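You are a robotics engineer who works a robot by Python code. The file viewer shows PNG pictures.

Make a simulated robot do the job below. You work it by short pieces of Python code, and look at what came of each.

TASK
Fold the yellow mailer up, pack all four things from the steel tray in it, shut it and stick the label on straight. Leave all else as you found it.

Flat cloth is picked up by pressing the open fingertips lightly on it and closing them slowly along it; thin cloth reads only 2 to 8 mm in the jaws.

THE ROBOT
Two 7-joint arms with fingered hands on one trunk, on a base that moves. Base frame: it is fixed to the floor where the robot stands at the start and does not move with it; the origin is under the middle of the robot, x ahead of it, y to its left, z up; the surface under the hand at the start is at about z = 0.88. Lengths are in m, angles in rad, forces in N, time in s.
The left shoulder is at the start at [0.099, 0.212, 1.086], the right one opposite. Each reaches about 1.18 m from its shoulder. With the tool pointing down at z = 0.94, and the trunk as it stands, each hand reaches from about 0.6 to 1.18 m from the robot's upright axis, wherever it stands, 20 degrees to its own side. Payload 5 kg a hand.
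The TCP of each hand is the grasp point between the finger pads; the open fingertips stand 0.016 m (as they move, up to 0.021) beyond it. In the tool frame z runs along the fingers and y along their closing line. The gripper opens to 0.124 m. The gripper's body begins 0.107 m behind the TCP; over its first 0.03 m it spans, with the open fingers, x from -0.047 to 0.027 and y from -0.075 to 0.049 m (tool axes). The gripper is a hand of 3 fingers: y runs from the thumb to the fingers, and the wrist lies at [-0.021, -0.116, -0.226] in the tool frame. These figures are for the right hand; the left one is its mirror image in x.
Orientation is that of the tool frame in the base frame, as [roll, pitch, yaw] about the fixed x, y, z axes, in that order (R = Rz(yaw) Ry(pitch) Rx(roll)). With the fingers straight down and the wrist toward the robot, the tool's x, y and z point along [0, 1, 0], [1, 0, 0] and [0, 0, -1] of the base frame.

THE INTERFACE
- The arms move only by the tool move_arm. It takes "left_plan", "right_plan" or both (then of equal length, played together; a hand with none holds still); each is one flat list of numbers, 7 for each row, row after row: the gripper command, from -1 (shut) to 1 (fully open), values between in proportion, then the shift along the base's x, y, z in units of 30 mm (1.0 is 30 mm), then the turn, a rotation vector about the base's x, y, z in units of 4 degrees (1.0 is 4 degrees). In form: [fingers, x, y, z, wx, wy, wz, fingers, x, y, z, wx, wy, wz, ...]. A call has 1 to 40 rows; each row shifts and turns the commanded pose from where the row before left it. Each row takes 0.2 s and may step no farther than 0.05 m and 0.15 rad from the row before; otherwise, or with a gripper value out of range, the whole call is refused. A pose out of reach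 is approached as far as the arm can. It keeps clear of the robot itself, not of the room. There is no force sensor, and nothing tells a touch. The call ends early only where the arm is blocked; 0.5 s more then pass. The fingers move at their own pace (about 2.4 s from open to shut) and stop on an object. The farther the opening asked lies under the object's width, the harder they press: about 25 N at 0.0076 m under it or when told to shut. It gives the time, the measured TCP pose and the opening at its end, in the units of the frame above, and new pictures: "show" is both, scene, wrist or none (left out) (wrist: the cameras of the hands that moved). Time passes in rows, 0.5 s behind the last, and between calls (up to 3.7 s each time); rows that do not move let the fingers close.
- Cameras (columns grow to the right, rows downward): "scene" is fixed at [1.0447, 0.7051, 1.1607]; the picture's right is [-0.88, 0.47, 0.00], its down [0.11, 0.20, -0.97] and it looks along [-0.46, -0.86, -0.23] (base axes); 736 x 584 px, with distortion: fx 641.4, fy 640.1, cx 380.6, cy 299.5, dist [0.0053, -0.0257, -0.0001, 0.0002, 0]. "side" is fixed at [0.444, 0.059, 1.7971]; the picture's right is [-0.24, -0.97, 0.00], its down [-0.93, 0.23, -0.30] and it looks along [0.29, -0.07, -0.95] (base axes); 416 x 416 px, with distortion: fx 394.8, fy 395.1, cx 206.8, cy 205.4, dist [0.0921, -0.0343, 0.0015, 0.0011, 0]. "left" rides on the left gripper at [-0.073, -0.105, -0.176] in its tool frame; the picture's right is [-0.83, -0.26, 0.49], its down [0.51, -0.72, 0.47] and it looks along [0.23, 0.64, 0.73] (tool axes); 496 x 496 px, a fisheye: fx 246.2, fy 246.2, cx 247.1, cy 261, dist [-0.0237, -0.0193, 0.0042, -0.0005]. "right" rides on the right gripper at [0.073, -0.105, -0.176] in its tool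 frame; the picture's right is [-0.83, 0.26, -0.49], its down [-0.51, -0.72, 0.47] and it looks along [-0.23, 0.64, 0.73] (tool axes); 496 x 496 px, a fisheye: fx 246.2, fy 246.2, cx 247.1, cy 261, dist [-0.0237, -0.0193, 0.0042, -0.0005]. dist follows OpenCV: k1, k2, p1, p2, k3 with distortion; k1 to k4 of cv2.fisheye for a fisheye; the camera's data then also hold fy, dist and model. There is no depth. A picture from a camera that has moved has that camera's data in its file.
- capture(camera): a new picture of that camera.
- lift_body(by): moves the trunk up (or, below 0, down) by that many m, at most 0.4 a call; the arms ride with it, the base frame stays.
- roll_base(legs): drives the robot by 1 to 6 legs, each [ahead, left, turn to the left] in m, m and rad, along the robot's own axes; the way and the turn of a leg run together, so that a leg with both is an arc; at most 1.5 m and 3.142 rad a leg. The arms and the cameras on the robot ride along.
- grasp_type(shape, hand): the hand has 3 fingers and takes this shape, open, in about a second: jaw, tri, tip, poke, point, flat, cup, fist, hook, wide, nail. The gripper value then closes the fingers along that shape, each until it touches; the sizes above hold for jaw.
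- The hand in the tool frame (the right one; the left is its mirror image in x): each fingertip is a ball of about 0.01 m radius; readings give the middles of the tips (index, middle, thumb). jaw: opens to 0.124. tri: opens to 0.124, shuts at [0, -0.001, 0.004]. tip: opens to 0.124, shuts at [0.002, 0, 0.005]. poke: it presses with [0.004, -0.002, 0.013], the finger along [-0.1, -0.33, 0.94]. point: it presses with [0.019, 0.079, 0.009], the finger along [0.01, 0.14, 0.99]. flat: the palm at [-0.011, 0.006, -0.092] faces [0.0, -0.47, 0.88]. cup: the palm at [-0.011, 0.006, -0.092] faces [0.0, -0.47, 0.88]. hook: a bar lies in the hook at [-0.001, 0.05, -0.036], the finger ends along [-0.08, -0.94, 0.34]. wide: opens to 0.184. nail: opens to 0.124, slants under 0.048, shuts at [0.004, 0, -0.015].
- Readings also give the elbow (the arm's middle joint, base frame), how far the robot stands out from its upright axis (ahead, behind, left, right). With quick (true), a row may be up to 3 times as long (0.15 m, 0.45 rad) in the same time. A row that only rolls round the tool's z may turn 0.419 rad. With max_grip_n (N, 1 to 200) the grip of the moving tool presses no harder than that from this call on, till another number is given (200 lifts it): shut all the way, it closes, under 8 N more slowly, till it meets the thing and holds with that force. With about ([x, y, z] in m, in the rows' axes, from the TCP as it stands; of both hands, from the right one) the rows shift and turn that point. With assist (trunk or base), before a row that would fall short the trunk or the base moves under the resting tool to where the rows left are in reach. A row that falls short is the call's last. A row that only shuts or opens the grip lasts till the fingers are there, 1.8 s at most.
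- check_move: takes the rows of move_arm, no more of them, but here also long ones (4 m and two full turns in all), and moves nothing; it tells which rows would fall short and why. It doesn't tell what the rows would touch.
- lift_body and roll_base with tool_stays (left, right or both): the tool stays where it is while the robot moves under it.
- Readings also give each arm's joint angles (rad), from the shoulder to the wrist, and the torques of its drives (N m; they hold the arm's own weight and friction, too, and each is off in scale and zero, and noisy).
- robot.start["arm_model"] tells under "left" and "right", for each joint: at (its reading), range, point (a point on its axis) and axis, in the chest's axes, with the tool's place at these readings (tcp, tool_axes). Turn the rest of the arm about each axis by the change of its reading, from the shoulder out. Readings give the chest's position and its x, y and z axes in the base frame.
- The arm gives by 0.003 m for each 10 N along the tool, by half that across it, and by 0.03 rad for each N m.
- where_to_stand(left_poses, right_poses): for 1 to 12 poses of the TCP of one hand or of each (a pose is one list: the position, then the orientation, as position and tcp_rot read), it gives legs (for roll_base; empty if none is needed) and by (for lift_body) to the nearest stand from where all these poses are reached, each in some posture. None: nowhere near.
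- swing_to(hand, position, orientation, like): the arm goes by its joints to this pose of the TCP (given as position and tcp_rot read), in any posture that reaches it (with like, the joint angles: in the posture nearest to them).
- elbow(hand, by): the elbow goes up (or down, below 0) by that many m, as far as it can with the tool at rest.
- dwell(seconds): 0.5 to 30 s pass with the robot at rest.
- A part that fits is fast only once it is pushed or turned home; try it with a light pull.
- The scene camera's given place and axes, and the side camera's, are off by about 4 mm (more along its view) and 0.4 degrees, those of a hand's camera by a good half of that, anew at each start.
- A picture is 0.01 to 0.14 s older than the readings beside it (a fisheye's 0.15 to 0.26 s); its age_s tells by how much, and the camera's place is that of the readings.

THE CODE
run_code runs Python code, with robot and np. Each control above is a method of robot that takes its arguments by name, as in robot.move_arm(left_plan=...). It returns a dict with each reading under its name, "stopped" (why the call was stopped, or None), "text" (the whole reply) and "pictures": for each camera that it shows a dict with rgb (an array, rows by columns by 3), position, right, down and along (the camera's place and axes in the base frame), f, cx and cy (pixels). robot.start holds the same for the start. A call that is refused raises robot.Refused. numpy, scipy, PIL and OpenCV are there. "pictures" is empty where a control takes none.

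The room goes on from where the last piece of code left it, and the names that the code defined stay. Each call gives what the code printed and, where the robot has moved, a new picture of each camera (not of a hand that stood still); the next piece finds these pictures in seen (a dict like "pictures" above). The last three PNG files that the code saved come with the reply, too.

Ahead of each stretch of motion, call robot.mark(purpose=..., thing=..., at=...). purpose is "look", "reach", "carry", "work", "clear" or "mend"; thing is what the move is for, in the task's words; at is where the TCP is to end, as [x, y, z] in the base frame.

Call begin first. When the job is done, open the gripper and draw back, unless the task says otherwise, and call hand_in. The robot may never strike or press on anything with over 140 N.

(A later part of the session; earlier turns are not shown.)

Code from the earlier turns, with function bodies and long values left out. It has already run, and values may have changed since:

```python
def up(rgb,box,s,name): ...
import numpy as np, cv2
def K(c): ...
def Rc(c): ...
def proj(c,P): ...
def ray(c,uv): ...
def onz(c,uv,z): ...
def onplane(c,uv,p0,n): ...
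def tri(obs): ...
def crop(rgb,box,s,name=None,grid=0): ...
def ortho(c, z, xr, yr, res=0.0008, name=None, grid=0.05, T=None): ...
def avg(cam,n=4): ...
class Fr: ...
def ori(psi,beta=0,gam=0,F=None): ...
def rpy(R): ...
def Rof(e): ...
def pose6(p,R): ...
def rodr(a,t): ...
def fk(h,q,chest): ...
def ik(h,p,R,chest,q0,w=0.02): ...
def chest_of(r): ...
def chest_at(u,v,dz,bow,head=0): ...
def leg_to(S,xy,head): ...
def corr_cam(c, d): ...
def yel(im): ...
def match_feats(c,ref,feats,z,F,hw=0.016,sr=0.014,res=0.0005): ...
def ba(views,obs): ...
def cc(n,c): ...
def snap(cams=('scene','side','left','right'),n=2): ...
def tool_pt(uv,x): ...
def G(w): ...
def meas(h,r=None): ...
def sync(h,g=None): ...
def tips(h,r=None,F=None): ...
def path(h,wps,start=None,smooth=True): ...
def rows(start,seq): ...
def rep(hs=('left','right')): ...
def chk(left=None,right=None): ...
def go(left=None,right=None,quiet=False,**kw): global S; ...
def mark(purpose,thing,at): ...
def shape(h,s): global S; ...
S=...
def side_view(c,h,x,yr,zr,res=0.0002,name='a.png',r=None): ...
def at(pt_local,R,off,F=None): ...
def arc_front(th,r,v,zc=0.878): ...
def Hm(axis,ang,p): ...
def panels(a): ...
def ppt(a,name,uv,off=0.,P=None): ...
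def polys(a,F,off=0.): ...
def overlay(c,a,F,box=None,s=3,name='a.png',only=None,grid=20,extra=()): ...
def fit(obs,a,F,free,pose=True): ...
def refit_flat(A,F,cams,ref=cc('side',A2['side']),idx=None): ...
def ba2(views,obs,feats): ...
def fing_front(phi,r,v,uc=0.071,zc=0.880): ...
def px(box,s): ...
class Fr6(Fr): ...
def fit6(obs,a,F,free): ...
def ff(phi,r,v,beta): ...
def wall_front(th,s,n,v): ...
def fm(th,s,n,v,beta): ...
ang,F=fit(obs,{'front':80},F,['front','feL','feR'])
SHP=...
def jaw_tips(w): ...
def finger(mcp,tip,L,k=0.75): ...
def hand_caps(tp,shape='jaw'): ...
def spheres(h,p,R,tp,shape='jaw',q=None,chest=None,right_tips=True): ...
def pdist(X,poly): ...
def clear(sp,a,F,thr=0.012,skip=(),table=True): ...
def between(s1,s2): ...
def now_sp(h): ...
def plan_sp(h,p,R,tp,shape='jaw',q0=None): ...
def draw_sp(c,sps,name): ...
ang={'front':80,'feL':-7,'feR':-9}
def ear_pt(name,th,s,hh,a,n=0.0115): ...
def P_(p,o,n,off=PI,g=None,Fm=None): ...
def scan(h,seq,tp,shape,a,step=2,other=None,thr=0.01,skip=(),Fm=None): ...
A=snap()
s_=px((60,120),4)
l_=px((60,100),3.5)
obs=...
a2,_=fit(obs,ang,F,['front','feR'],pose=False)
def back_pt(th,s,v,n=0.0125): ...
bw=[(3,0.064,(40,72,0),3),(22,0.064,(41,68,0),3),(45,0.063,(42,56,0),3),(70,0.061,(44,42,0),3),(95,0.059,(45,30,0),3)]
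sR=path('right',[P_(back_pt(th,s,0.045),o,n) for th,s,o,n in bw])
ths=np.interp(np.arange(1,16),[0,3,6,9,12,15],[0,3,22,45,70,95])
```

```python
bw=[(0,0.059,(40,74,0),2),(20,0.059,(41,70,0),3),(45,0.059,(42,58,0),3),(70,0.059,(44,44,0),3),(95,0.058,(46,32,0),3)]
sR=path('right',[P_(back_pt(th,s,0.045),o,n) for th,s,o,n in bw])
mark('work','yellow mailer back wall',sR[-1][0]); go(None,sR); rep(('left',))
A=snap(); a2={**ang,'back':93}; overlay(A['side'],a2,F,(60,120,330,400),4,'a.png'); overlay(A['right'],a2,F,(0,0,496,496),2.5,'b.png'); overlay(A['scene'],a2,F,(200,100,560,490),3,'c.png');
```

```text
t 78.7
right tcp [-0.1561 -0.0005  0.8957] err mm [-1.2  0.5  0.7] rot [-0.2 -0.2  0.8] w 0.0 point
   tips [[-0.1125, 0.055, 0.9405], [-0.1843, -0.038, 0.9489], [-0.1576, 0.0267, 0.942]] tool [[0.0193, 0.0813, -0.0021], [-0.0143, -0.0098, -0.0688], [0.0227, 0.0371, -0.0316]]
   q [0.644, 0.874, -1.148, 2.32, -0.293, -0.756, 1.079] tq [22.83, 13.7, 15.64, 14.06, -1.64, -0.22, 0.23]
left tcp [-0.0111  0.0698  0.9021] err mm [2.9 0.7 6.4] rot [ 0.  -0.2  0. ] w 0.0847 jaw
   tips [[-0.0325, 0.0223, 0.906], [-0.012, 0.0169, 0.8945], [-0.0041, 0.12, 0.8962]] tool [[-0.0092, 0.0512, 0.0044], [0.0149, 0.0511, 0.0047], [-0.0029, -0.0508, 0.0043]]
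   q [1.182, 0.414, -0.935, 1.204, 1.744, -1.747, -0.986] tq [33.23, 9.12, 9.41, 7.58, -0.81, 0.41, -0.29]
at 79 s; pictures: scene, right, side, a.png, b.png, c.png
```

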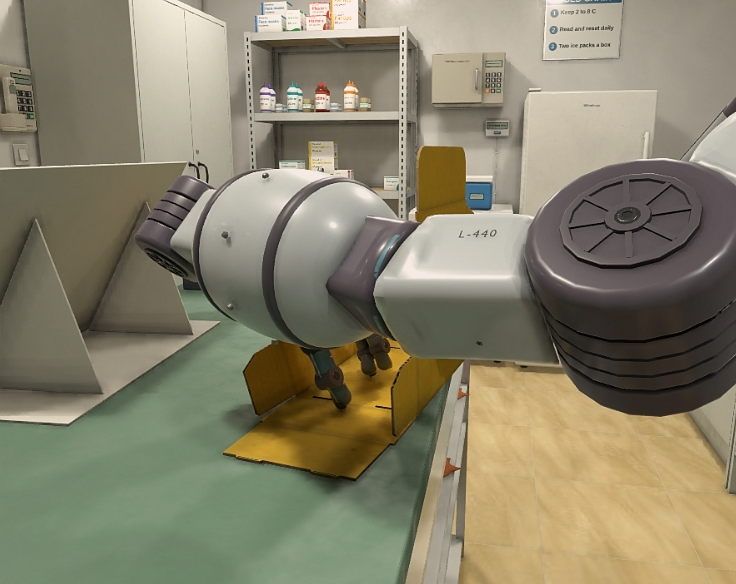

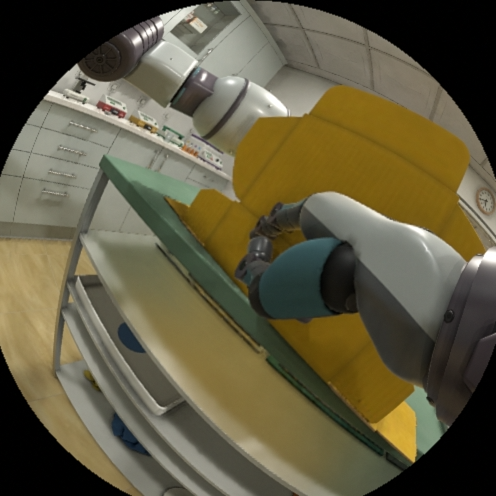

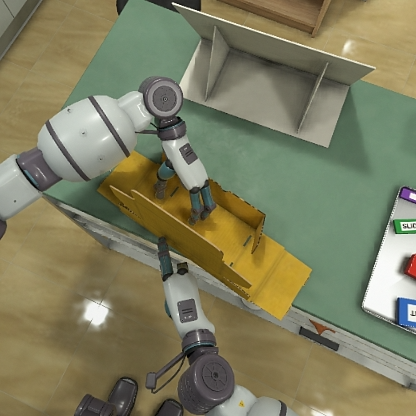

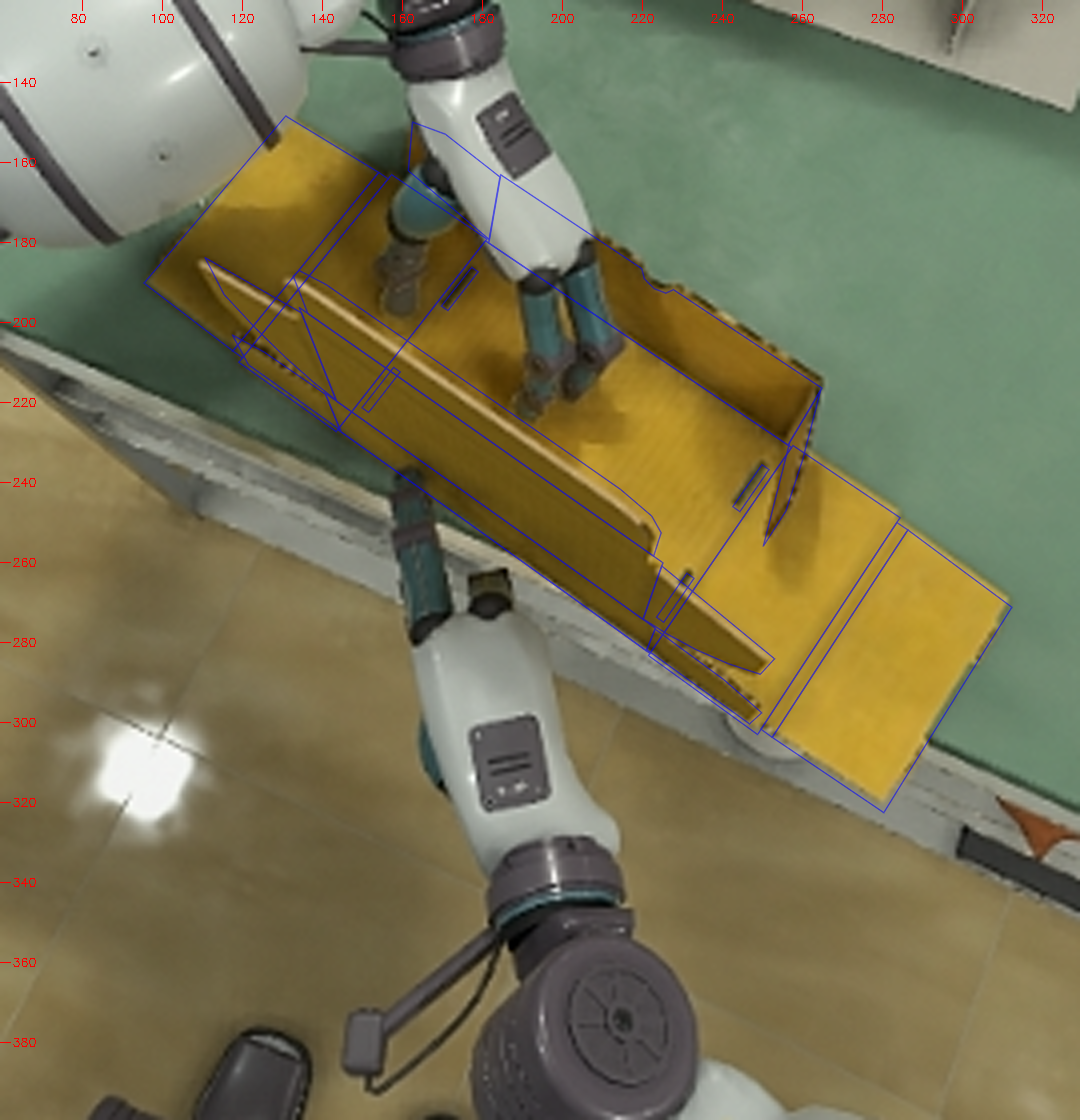

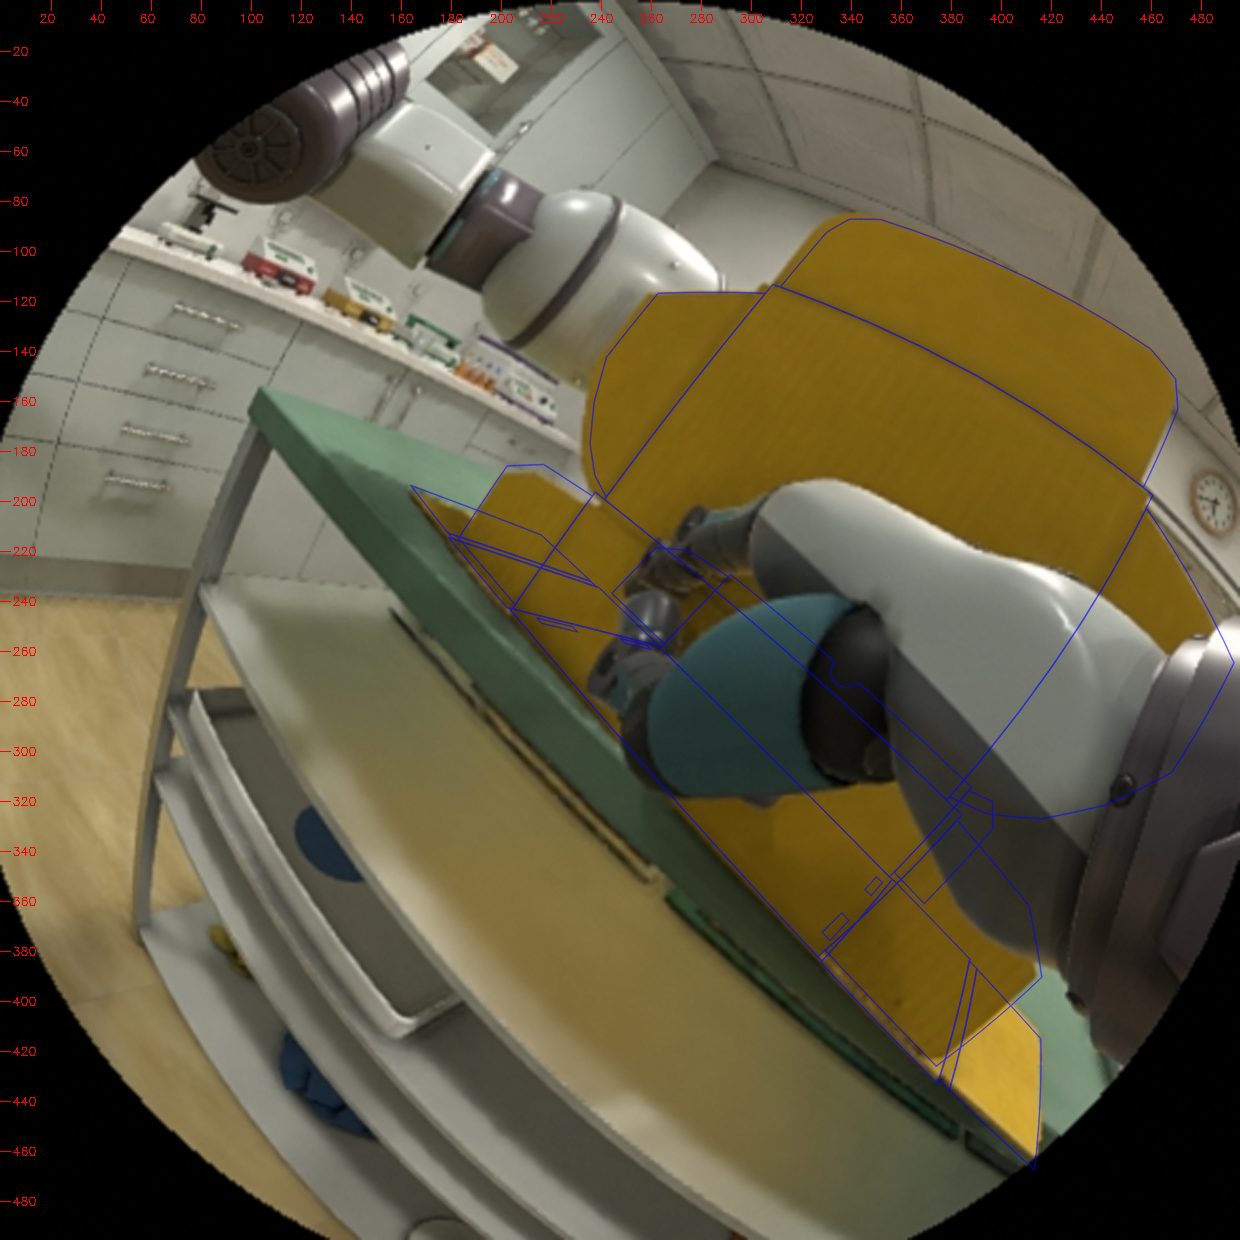

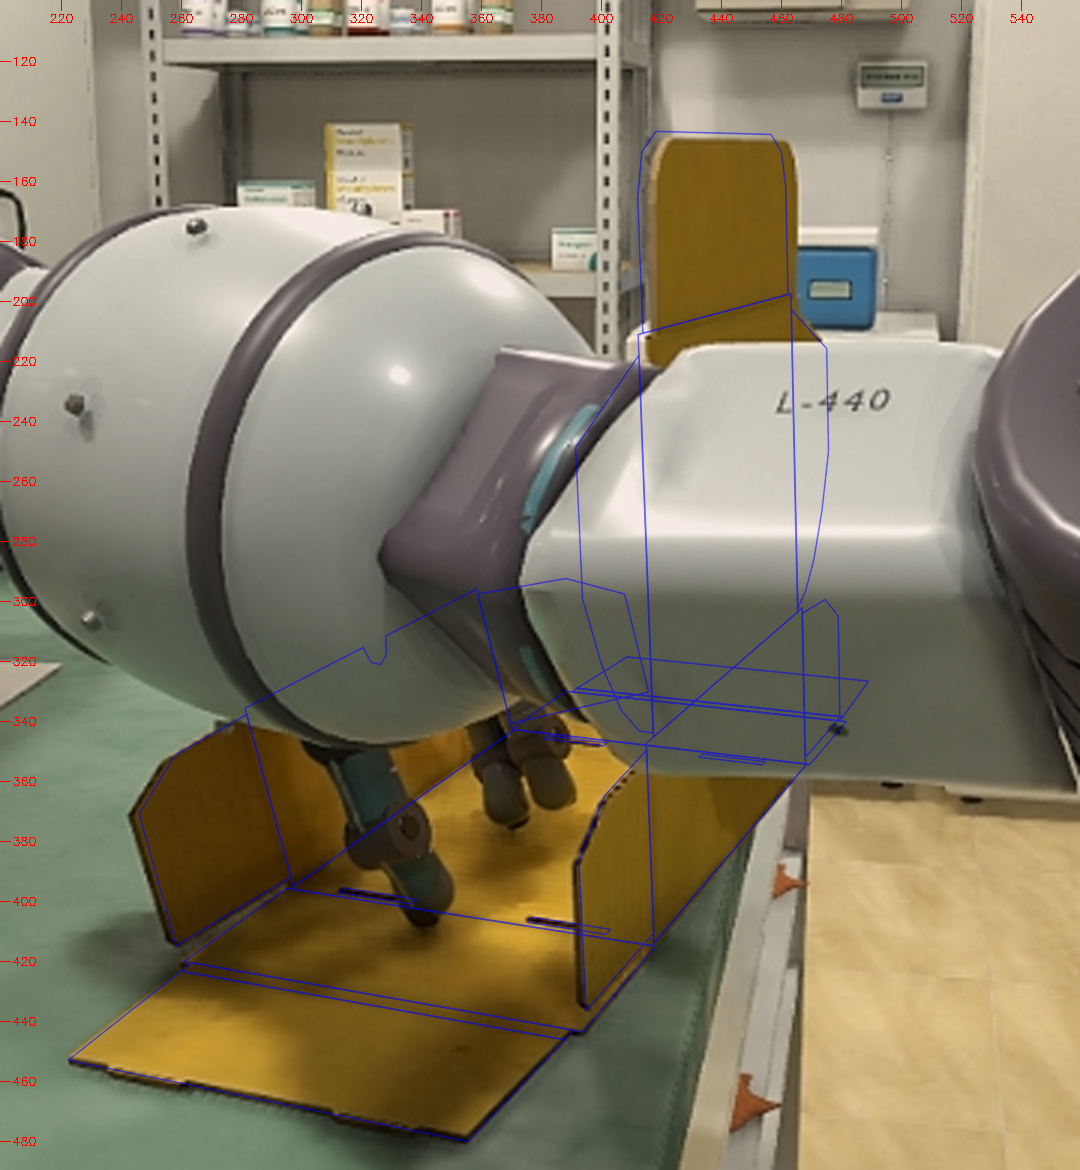

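```python
bw=[(112,0.057,(46,27,0),2),(128,0.056,(46,22,0),2),(143,0.055,(46,18,0),3)]
sR=path('right',[P_(back_pt(th,s,0.045),o,n) for th,s,o,n in bw])
ths=np.interp(np.arange(1,8),[0,2,4,7],[95,112,128,143])
scan('right',sR,SHP['point'],'point',lambda i:{**ang,'back':ths[i],'lid':-max(0,ths[i]-131)*1.7},step=1,other=now_sp('left'),thr=0.004)
mark('work','yellow mailer back wall',sR[-1][0]); go(None,sR); rep(('left',))
A=snap(); a2={**ang,'back':138,'lid':-12}; overlay(A['side'],a2,F,(60,120,330,400),4,'a.png'); overlay(A['right'],a2,F,(0,0,496,496),2.5,'b.png'); overlay(A['scene'],a2,F,(200,200,560,490),3.5,'c.png');
```

```text
0 {'idx3/back': 3} 
1 {'idx3/back': 1} 
2 {'idx3/back': 1} 
3 {'idx3/back': 1} 
4 {'idx3/back': 0} 
5 {'idx3/back': -1} 
6 {'idx3/back': 1} 
end q [ 0.89  0.86 -1.22  2.27  0.16 -0.93  0.91] elbow [-0.2496 -0.6068  1.0735]
t 80.6
right tcp [-0.1227 -0.0121  0.9033] err mm [-3.6  2.4  6.3] rot [ 1.  -1.2  0.9] w 0.0 point
   tips [[-0.0739, 0.0467, 0.93], [-0.1404, -0.0426, 0.9648], [-0.1162, 0.0206, 0.9455]] tool [[0.0191, 0.0786, -0.0004], [-0.0143, -0.0098, -0.0688], [0.0227, 0.0371, -0.0316]]
   q [0.897, 0.867, -1.229, 2.283, 0.14, -0.904, 0.925] tq [25.85, 13.3, 15.68, 6.9, -1.13, -1.23, -0.03]
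left tcp [-0.0112  0.0698  0.9021] err mm [2.8 0.7 6.4] rot [ 0.1 -0.   0.1] w 0.0847 jaw
   tips [[-0.0326, 0.0223, 0.906], [-0.0121, 0.0169, 0.8945], [-0.0043, 0.12, 0.8962]] tool [[-0.0092, 0.0512, 0.0044], [0.0149, 0.0511, 0.0047], [-0.0029, -0.0508, 0.0043]]
   q [1.18, 0.412, -0.935, 1.199, 1.744, -1.747, -0.986] tq [33.88, 7.58, 9.41, 7.33, -0.57, -0.1, -0.16]
at 81 s; pictures: scene, right, side, a.png, b.png, c.png
```

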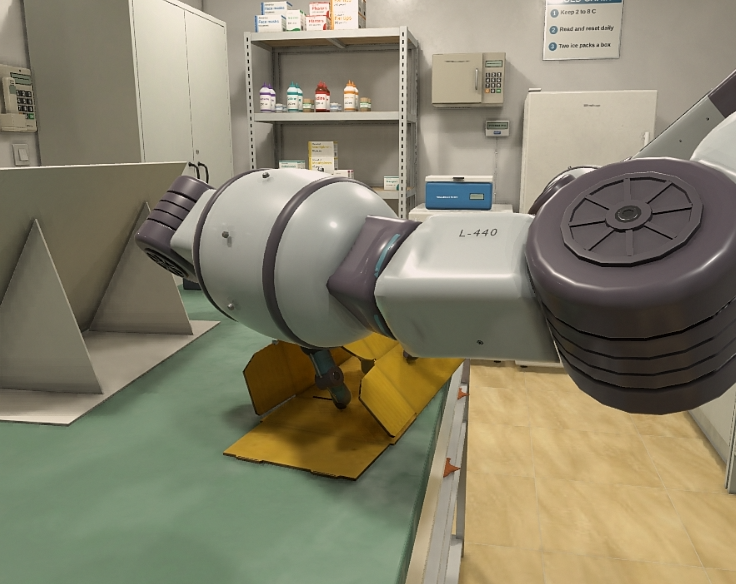

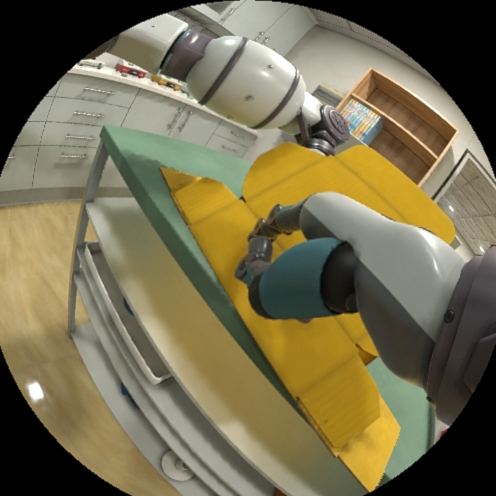

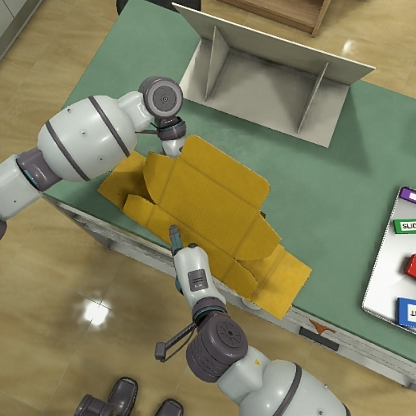

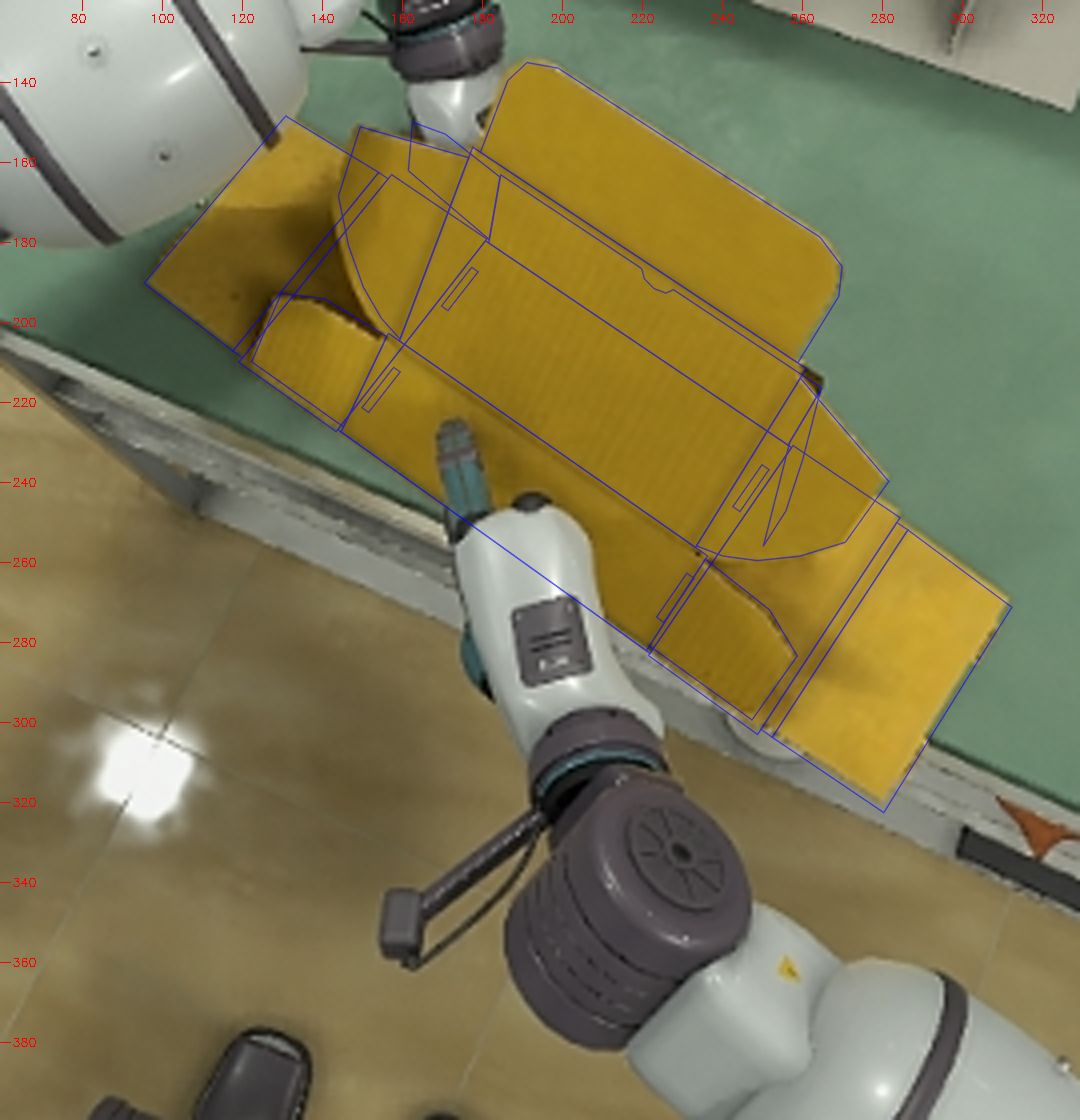

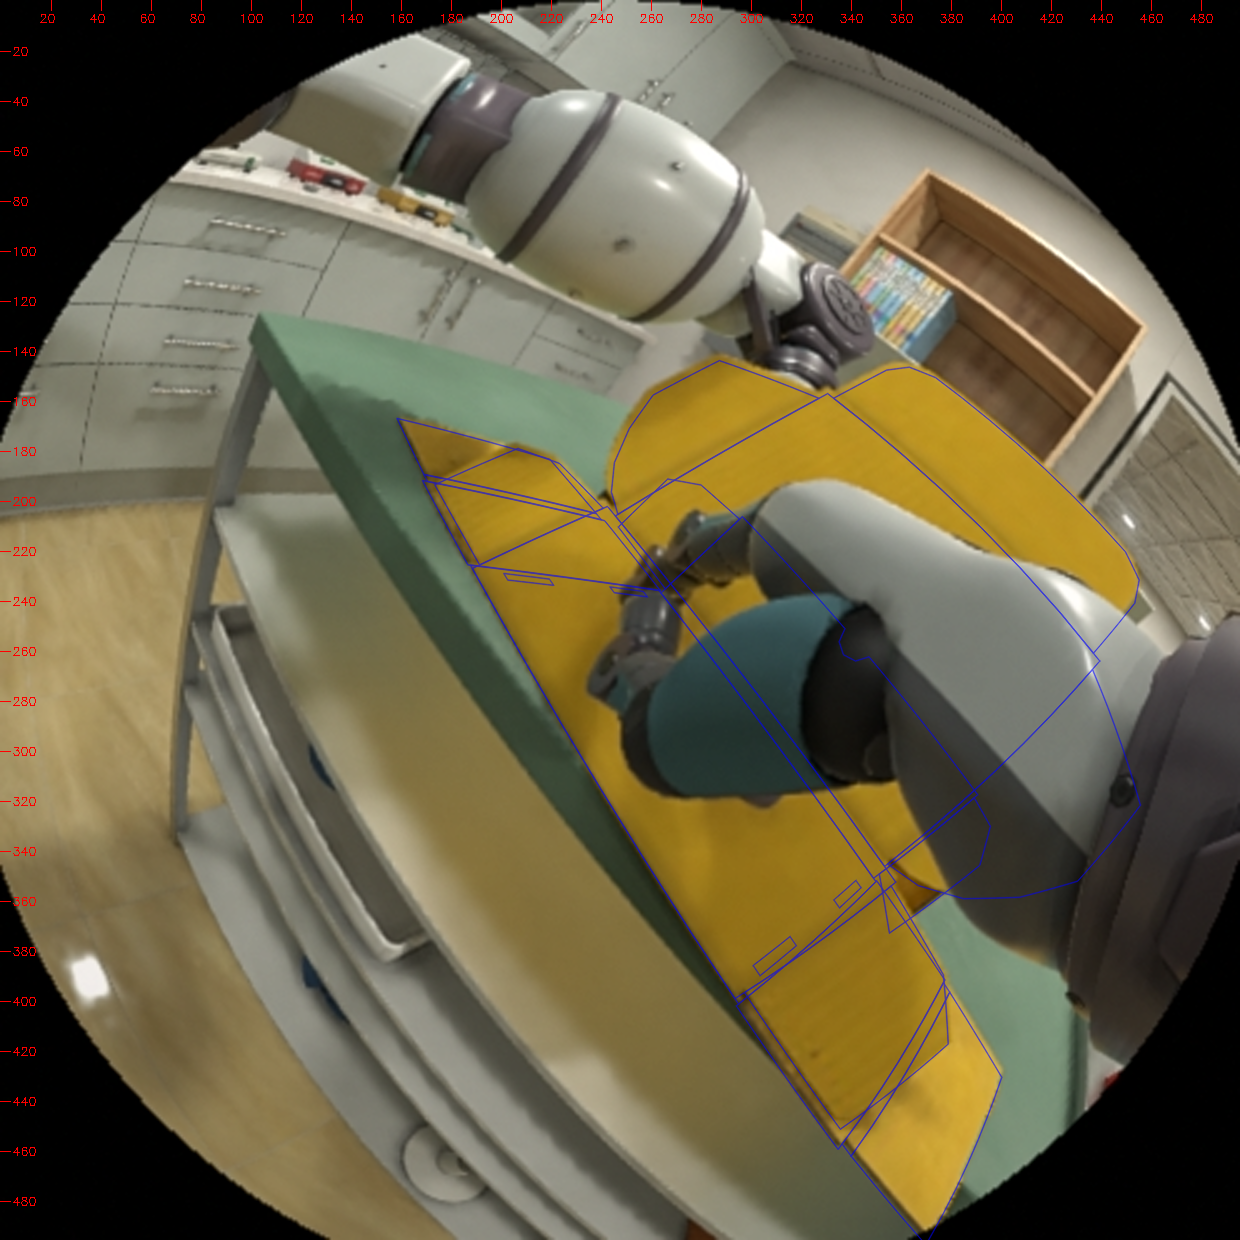

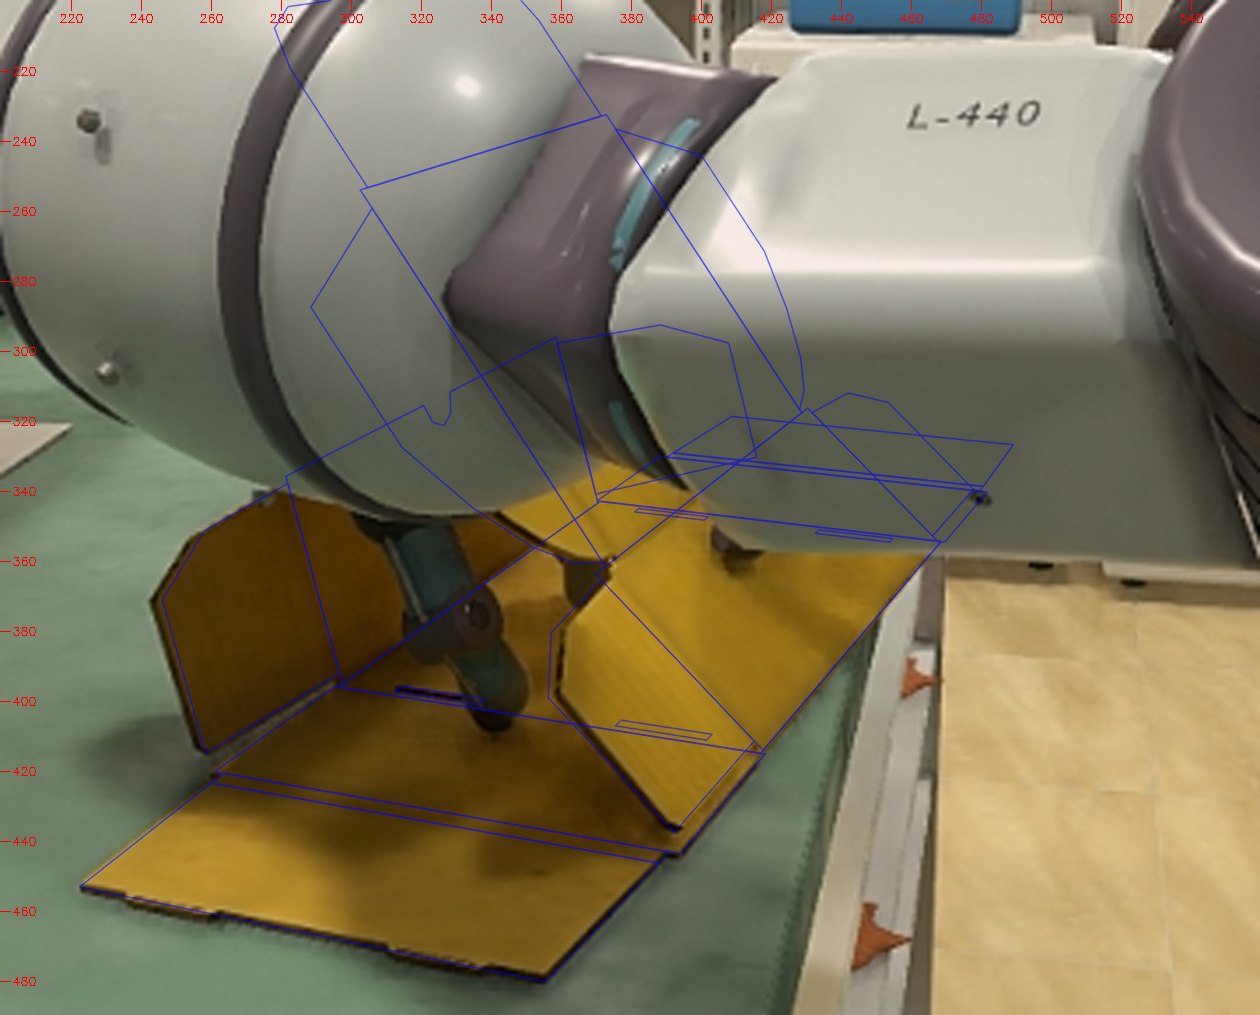

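```python
for i in range(2):
    S=robot.dwell(seconds=2.0); print(S['time_s']); rep(('right',))
```

```text
82.6
right tcp [-0.1222 -0.0118  0.9028] err mm [-3.1  2.6  5.8] rot [ 0.8 -1.2  0.9] w 0.119 point
   tips [[-0.074, 0.0469, 0.9282], [-0.1399, -0.0423, 0.9644], [-0.1158, 0.0209, 0.945]] tool [[0.0193, 0.0778, 0.0005], [-0.0143, -0.0098, -0.0688], [0.0227, 0.0371, -0.0316]]
   q [0.897, 0.867, -1.229, 2.283, 0.14, -0.902, 0.925] tq [25.92, 15.69, 15.36, 7.6, -1.05, -1.51, -0.21]
84.6
right tcp [-0.1222 -0.0118  0.9029] err mm [-3.1  2.6  5.9] rot [ 0.8 -1.2  0.9] w 0.0 point
   tips [[-0.074, 0.0469, 0.9283], [-0.1399, -0.0423, 0.9645], [-0.1158, 0.0209, 0.9451]] tool [[0.0193, 0.0778, 0.0005], [-0.0143, -0.0098, -0.0688], [0.0227, 0.0371, -0.0316]]
   q [0.897, 0.867, -1.229, 2.283, 0.14, -0.902, 0.925] tq [26.37, 15.18, 14.3, 7.93, -1.0, -1.6, -0.08]
at 85 s; pictures: scene, side
```

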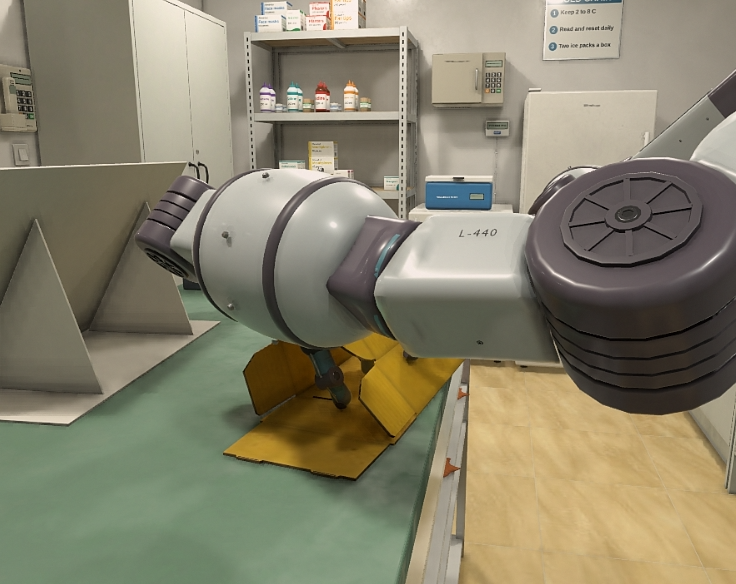

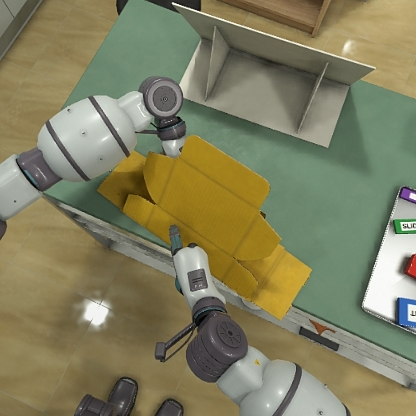

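```python
ang.update(back=76,lid=-2)
Oe=(72,25,0)
pe=ear_pt('beR',-22,0.06,0.034,ang)
sR=path('right',[P_(back_pt(147.5,0.055,0.045),(46,17,0),2),P_(back_pt(147.5,0.055,0.045),(46,17,0),1),P_(back_pt(120,0.056,0.045),(46,20,0),3),P_(back_pt(90,0.056,0.04),(48,24,0),2),P_(back_pt(62,0.055,0.02,0.02),(52,27,0),3),P_([-0.135,-0.10,0.912],(62,27,0),4),P_(pe,Oe,4)])
scan('right',sR[10:],SHP['point'],'point',ang,step=1,thr=0.006)
mark('reach','yellow mailer back ear',sR[-1][0]); chk(None,sR); go(None,sR)
A=snap(); overlay(A['side'],ang,F,(60,120,330,400),4,'a.png'); overlay(A['right'],ang,F,(0,0,496,496),2.5,'b.png'); overlay(A['scene'],ang,F,(200,100,560,490),3,'c.png');
```

```text
end q [ 1.07  1.41 -1.56  2.16 -0.31  0.13  1.23] elbow [-0.3494 -0.7568  1.264 ]
check: every row is in reach
right fingertips at the last pose, as now bent (base frame): [[0.466, -0.001, 0.903], [0.379, -0.073, 0.929], [0.417, -0.017, 0.915]]
t 89.0
right tcp [-0.199  -0.2172  0.8692] err mm [ 1.6 -0.6 -0.5] rot [ 0.2  0.1 -0.1] w 0.0 point
   tips [[-0.1814, -0.1461, 0.9019], [-0.2049, -0.2575, 0.9272], [-0.2089, -0.1886, 0.9137]] tool [[0.0193, 0.0778, 0.0005], [-0.0143, -0.0098, -0.0688], [0.0227, 0.0371, -0.0316]]
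   q [1.112, 1.412, -1.614, 2.162, -0.204, 0.126, 1.134] tq [20.28, 19.19, 14.93, 9.61, 0.09, -0.05, 0.05]
at 89 s; pictures: scene, right, side, a.png, b.png, c.png
```

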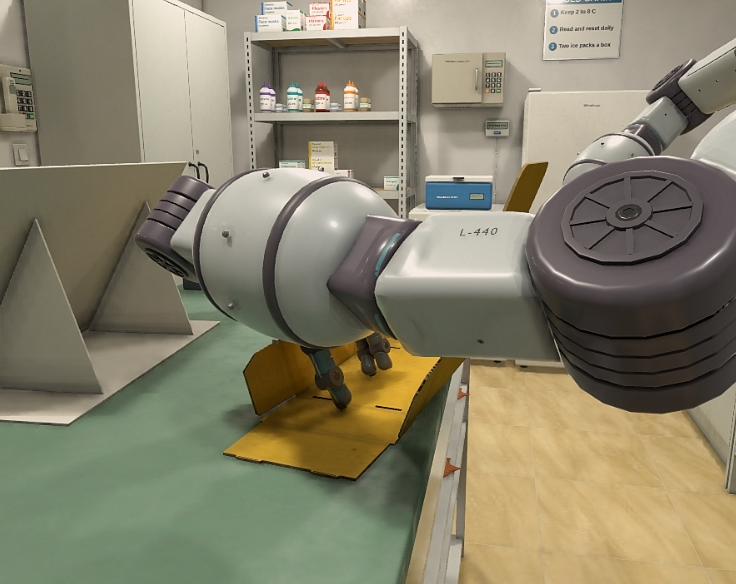

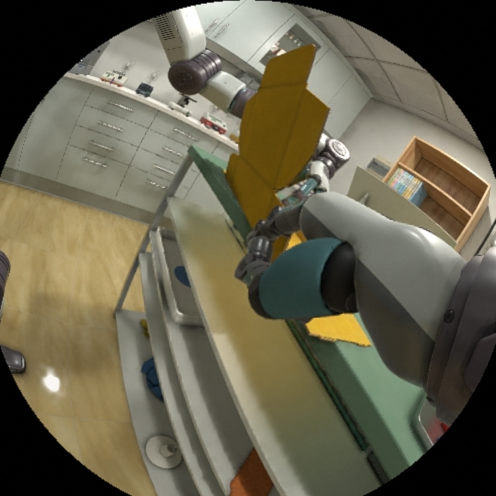

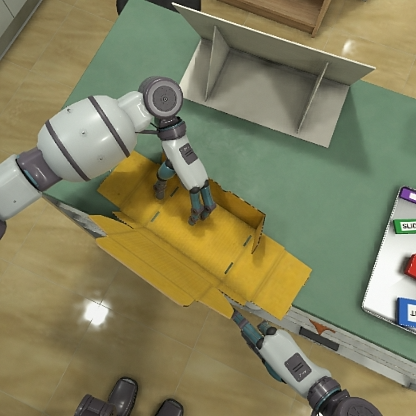

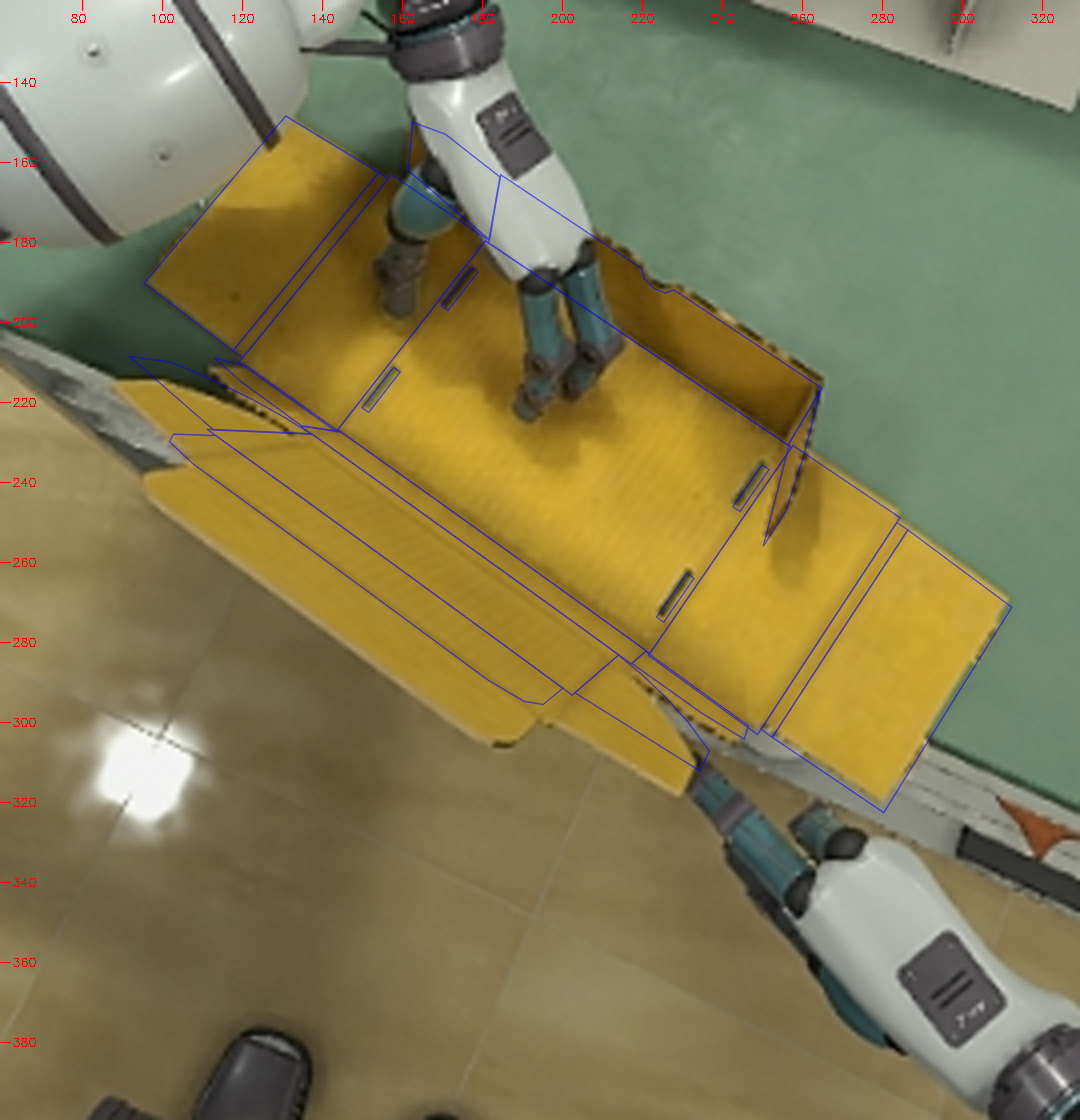

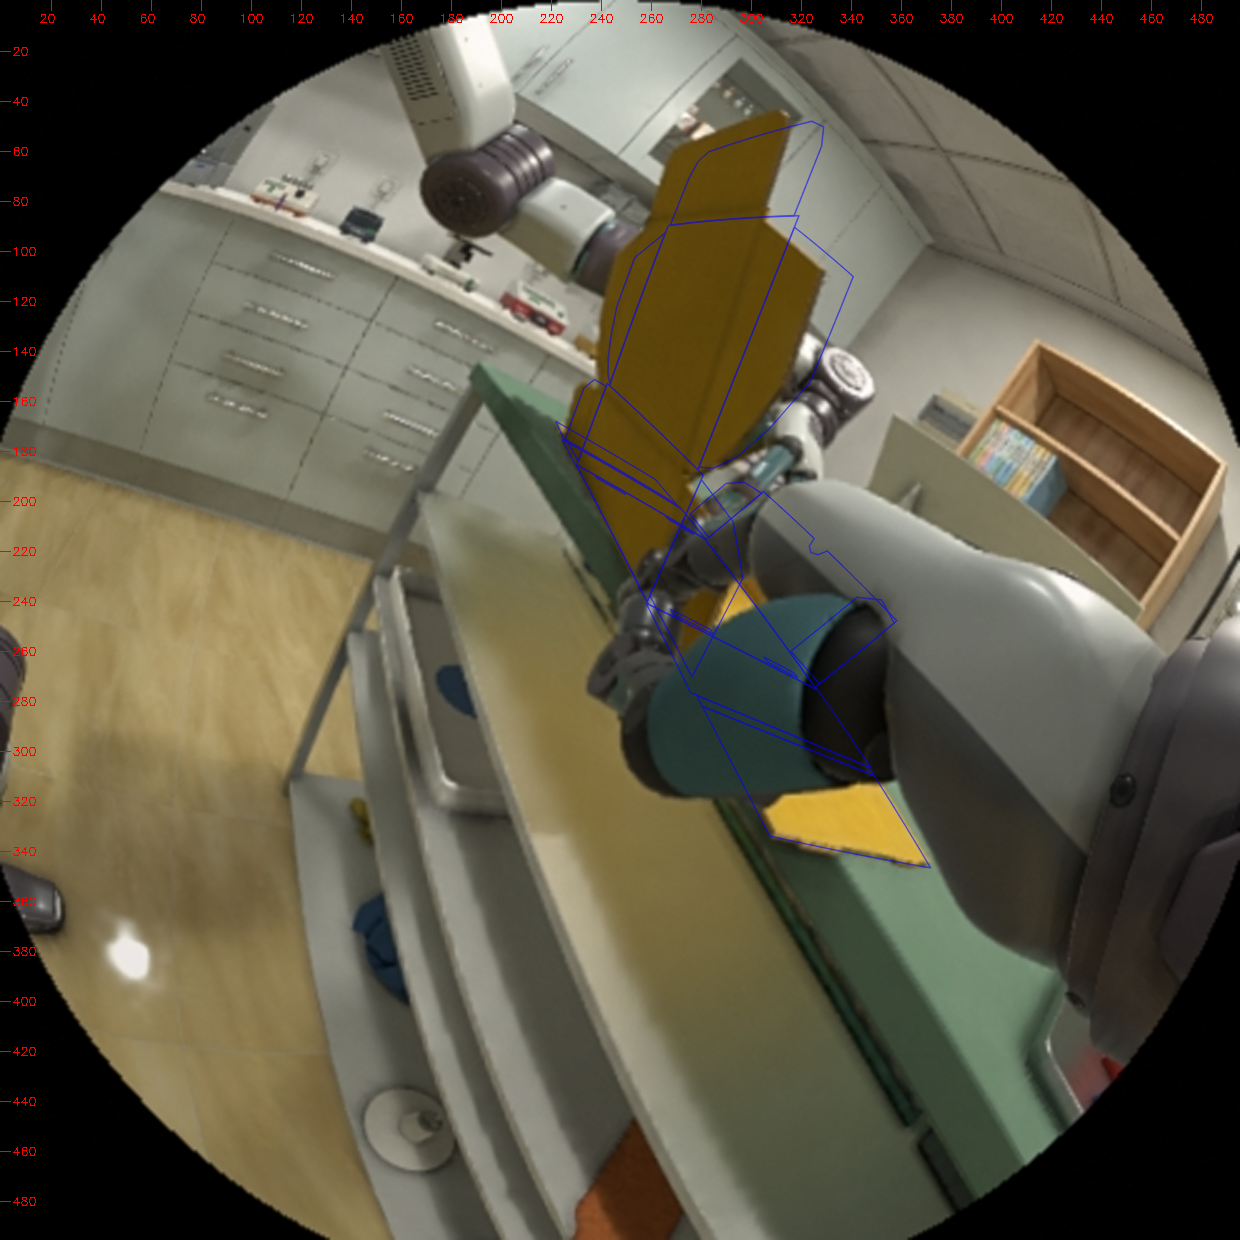

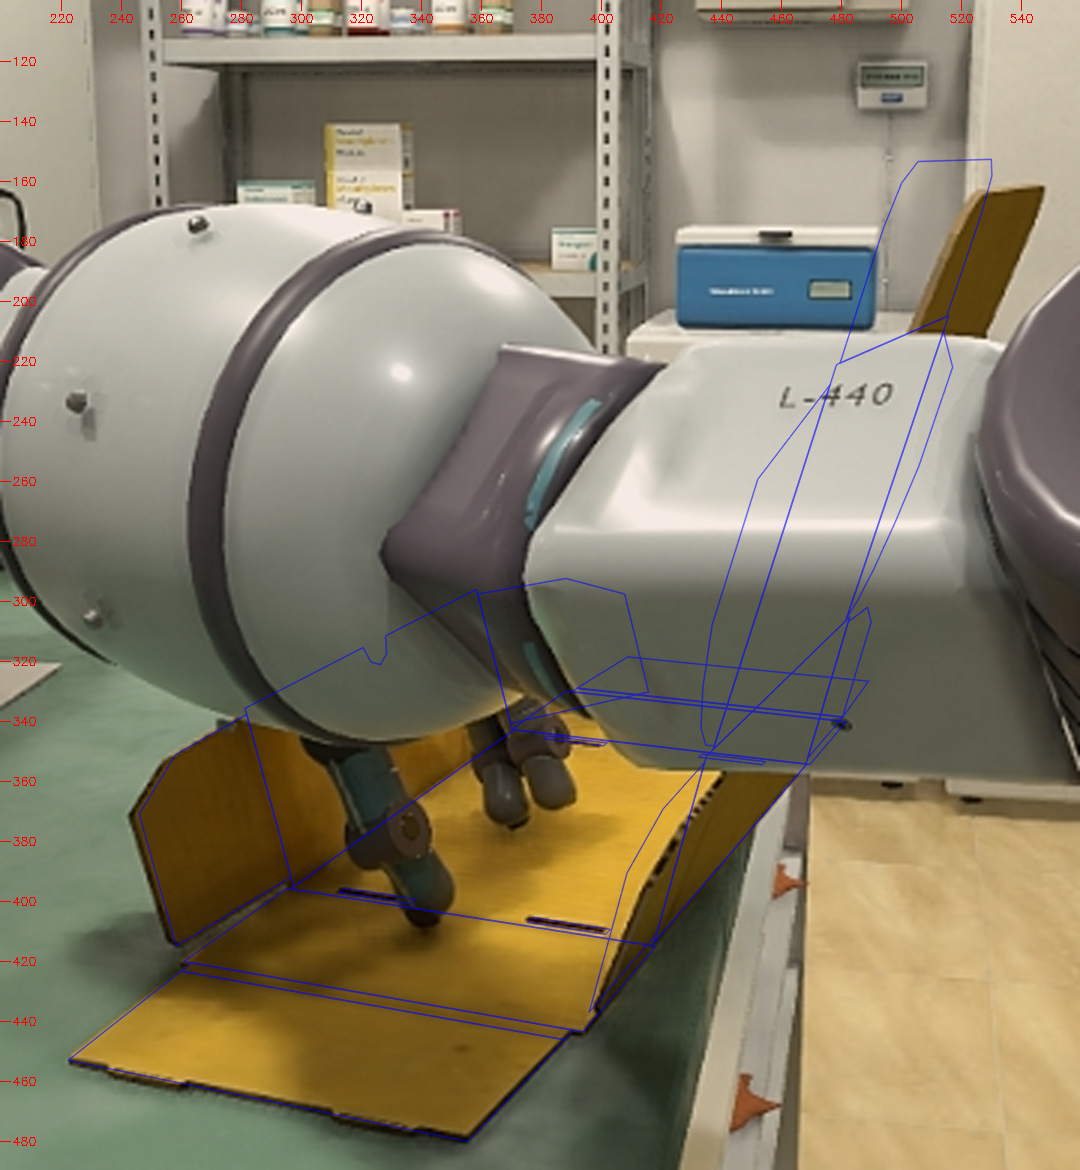

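```python
s_=px((60,120),4); c_=px((200,100),3); r_=px((0,0),2.5)
obs=[(A['side'],'dL',(-0.263,0.167),s_(113,380)),(A['side'],'dR',(-0.263,-0.167),s_(680,794)),(A['side'],'beL',(-0.130,0.181),s_(208,370)),(A['side'],'beR',(-0.130,-0.181),s_(738,742)),
(A['right'],'dR',(-0.263,-0.167),r_(826,271)),(A['right'],'lid',(-0.293,-0.103),r_(770,207)),(A['right'],'back',(-0.1495,-0.108),r_(688,473)),(A['scene'],'beL',(-0.130,0.181),c_(645,885))]
a2,_=fit(obs,ang,F,['back','lid'],pose=False)
```

```text
res [ 0.2 -0.5  0.9  0.1  0.1 -0.8 -0.1  1.5  0.4 -3.5  1.4 -1.6 -0.7 -1.7 -0.6 -1.6]
{'back': np.float64(69.9), 'lid': np.float64(1.6)} pose in B [-0.0388 -0.0056  0.    ] -11.03
at 89 s; pictures: none, as the robot has not moved
```

```python
ang.update(back=70,lid=1)
ew=[(5,0.06,76,(72,25,0),3),(40,0.057,76,(72,24,0),2),(80,0.054,72,(74,22,0),2),(115,0.051,68,(78,20,0),2),(146,0.048,66,(82,18,0),3)]
sR=path('right',[P_(ear_pt('beR',th,s,0.034,{**ang,'back':b}),o,n) for th,s,b,o,n in ew])
ths=np.interp(np.arange(1,13),[0,3,5,7,9,12],[-22,5,40,80,115,146])
scan('right',sR,SHP['point'],'point',lambda i:{**ang,'beR':max(0,ths[i])},step=1,thr=0.005,other=now_sp('left')); chk(None,sR)
```

```text
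0 {'idx2/beR': 3} 
1 {'idx2/beR': -6, 'idx3/beR': -5} 
2 {'idx2/beR': -12, 'idx3/beR': -11} 
3 {'idx2/beR': -8, 'idx3/beR': -7} 
4 {'idx2/beR': -6, 'idx3/beR': -5} 
5 {'idx2/beR': -1, 'idx3/beR': -1} 
6 {'idx3/beR': 0, 'idx2/beR': 3} 
7 {'idx3/beR': -1, 'idx2/beR': 4} 
8 {'idx3/beR': 0} 
9 {'idx3/beR': -3, 'idx2/beR': 5} 
10 {'idx3/beR': -5, 'idx2/beR': 3} 
11 {'idx3/beR': -2} 
end q [ 1.85  1.11 -2.22  2.04 -0.65  0.17  1.79] elbow [-0.2035 -0.673   1.3242]
check: every row is in reach
right fingertips at the last pose, as now bent (base frame): [[0.569, 0.008, 0.924], [0.499, -0.076, 0.963], [0.526, -0.015, 0.942]]
at 89 s; pictures: scene, side
```

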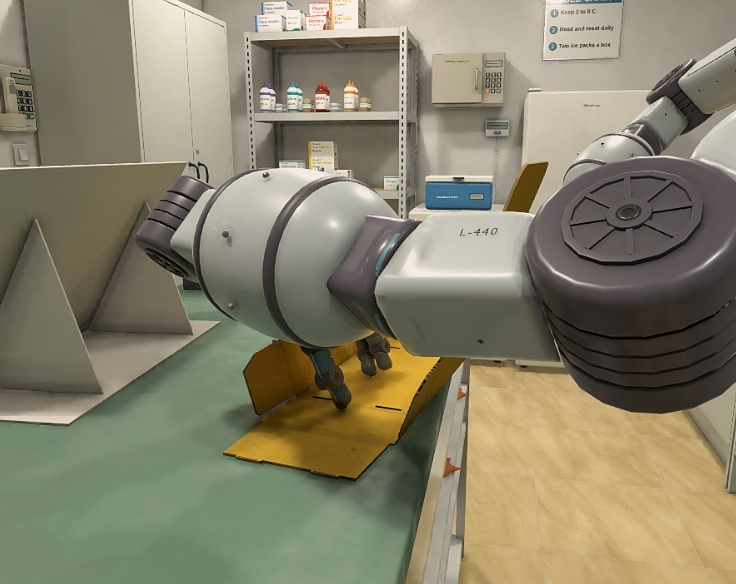

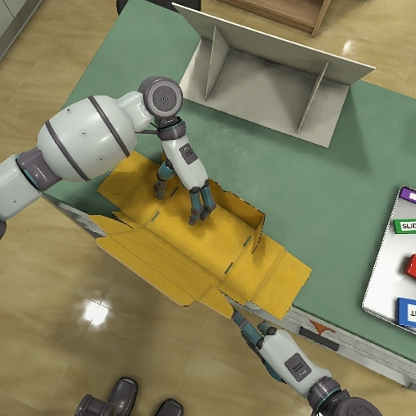

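```python
mark('work','yellow mailer back ear',sR[-1][0]); go(None,sR)
A=snap(('side','left')); a2={**ang,'back':66,'beR':140}; overlay(A['side'],a2,F,(130,150,330,340),5,'a.png'); overlay(A['left'],a2,F,(100,60,420,300),4,'b.png');
```

```text
t 91.8
right tcp [-0.113  -0.1498  0.901 ] err mm [1.  0.8 1.2] rot [ 0.2 -0.   0.1] w 0.0 point
   tips [[-0.1071, -0.0748, 0.9249], [-0.1094, -0.1836, 0.9633], [-0.1261, -0.1184, 0.9426]] tool [[0.0188, 0.0766, 0.0], [-0.0143, -0.0098, -0.0688], [0.0227, 0.0371, -0.0316]]
   q [1.859, 1.101, -2.234, 2.04, -0.602, 0.169, 1.747] tq [32.09, 0.98, 17.43, 5.64, 0.34, -0.62, 0.06]
at 92 s; pictures: scene, right, side, a.png, b.png
```

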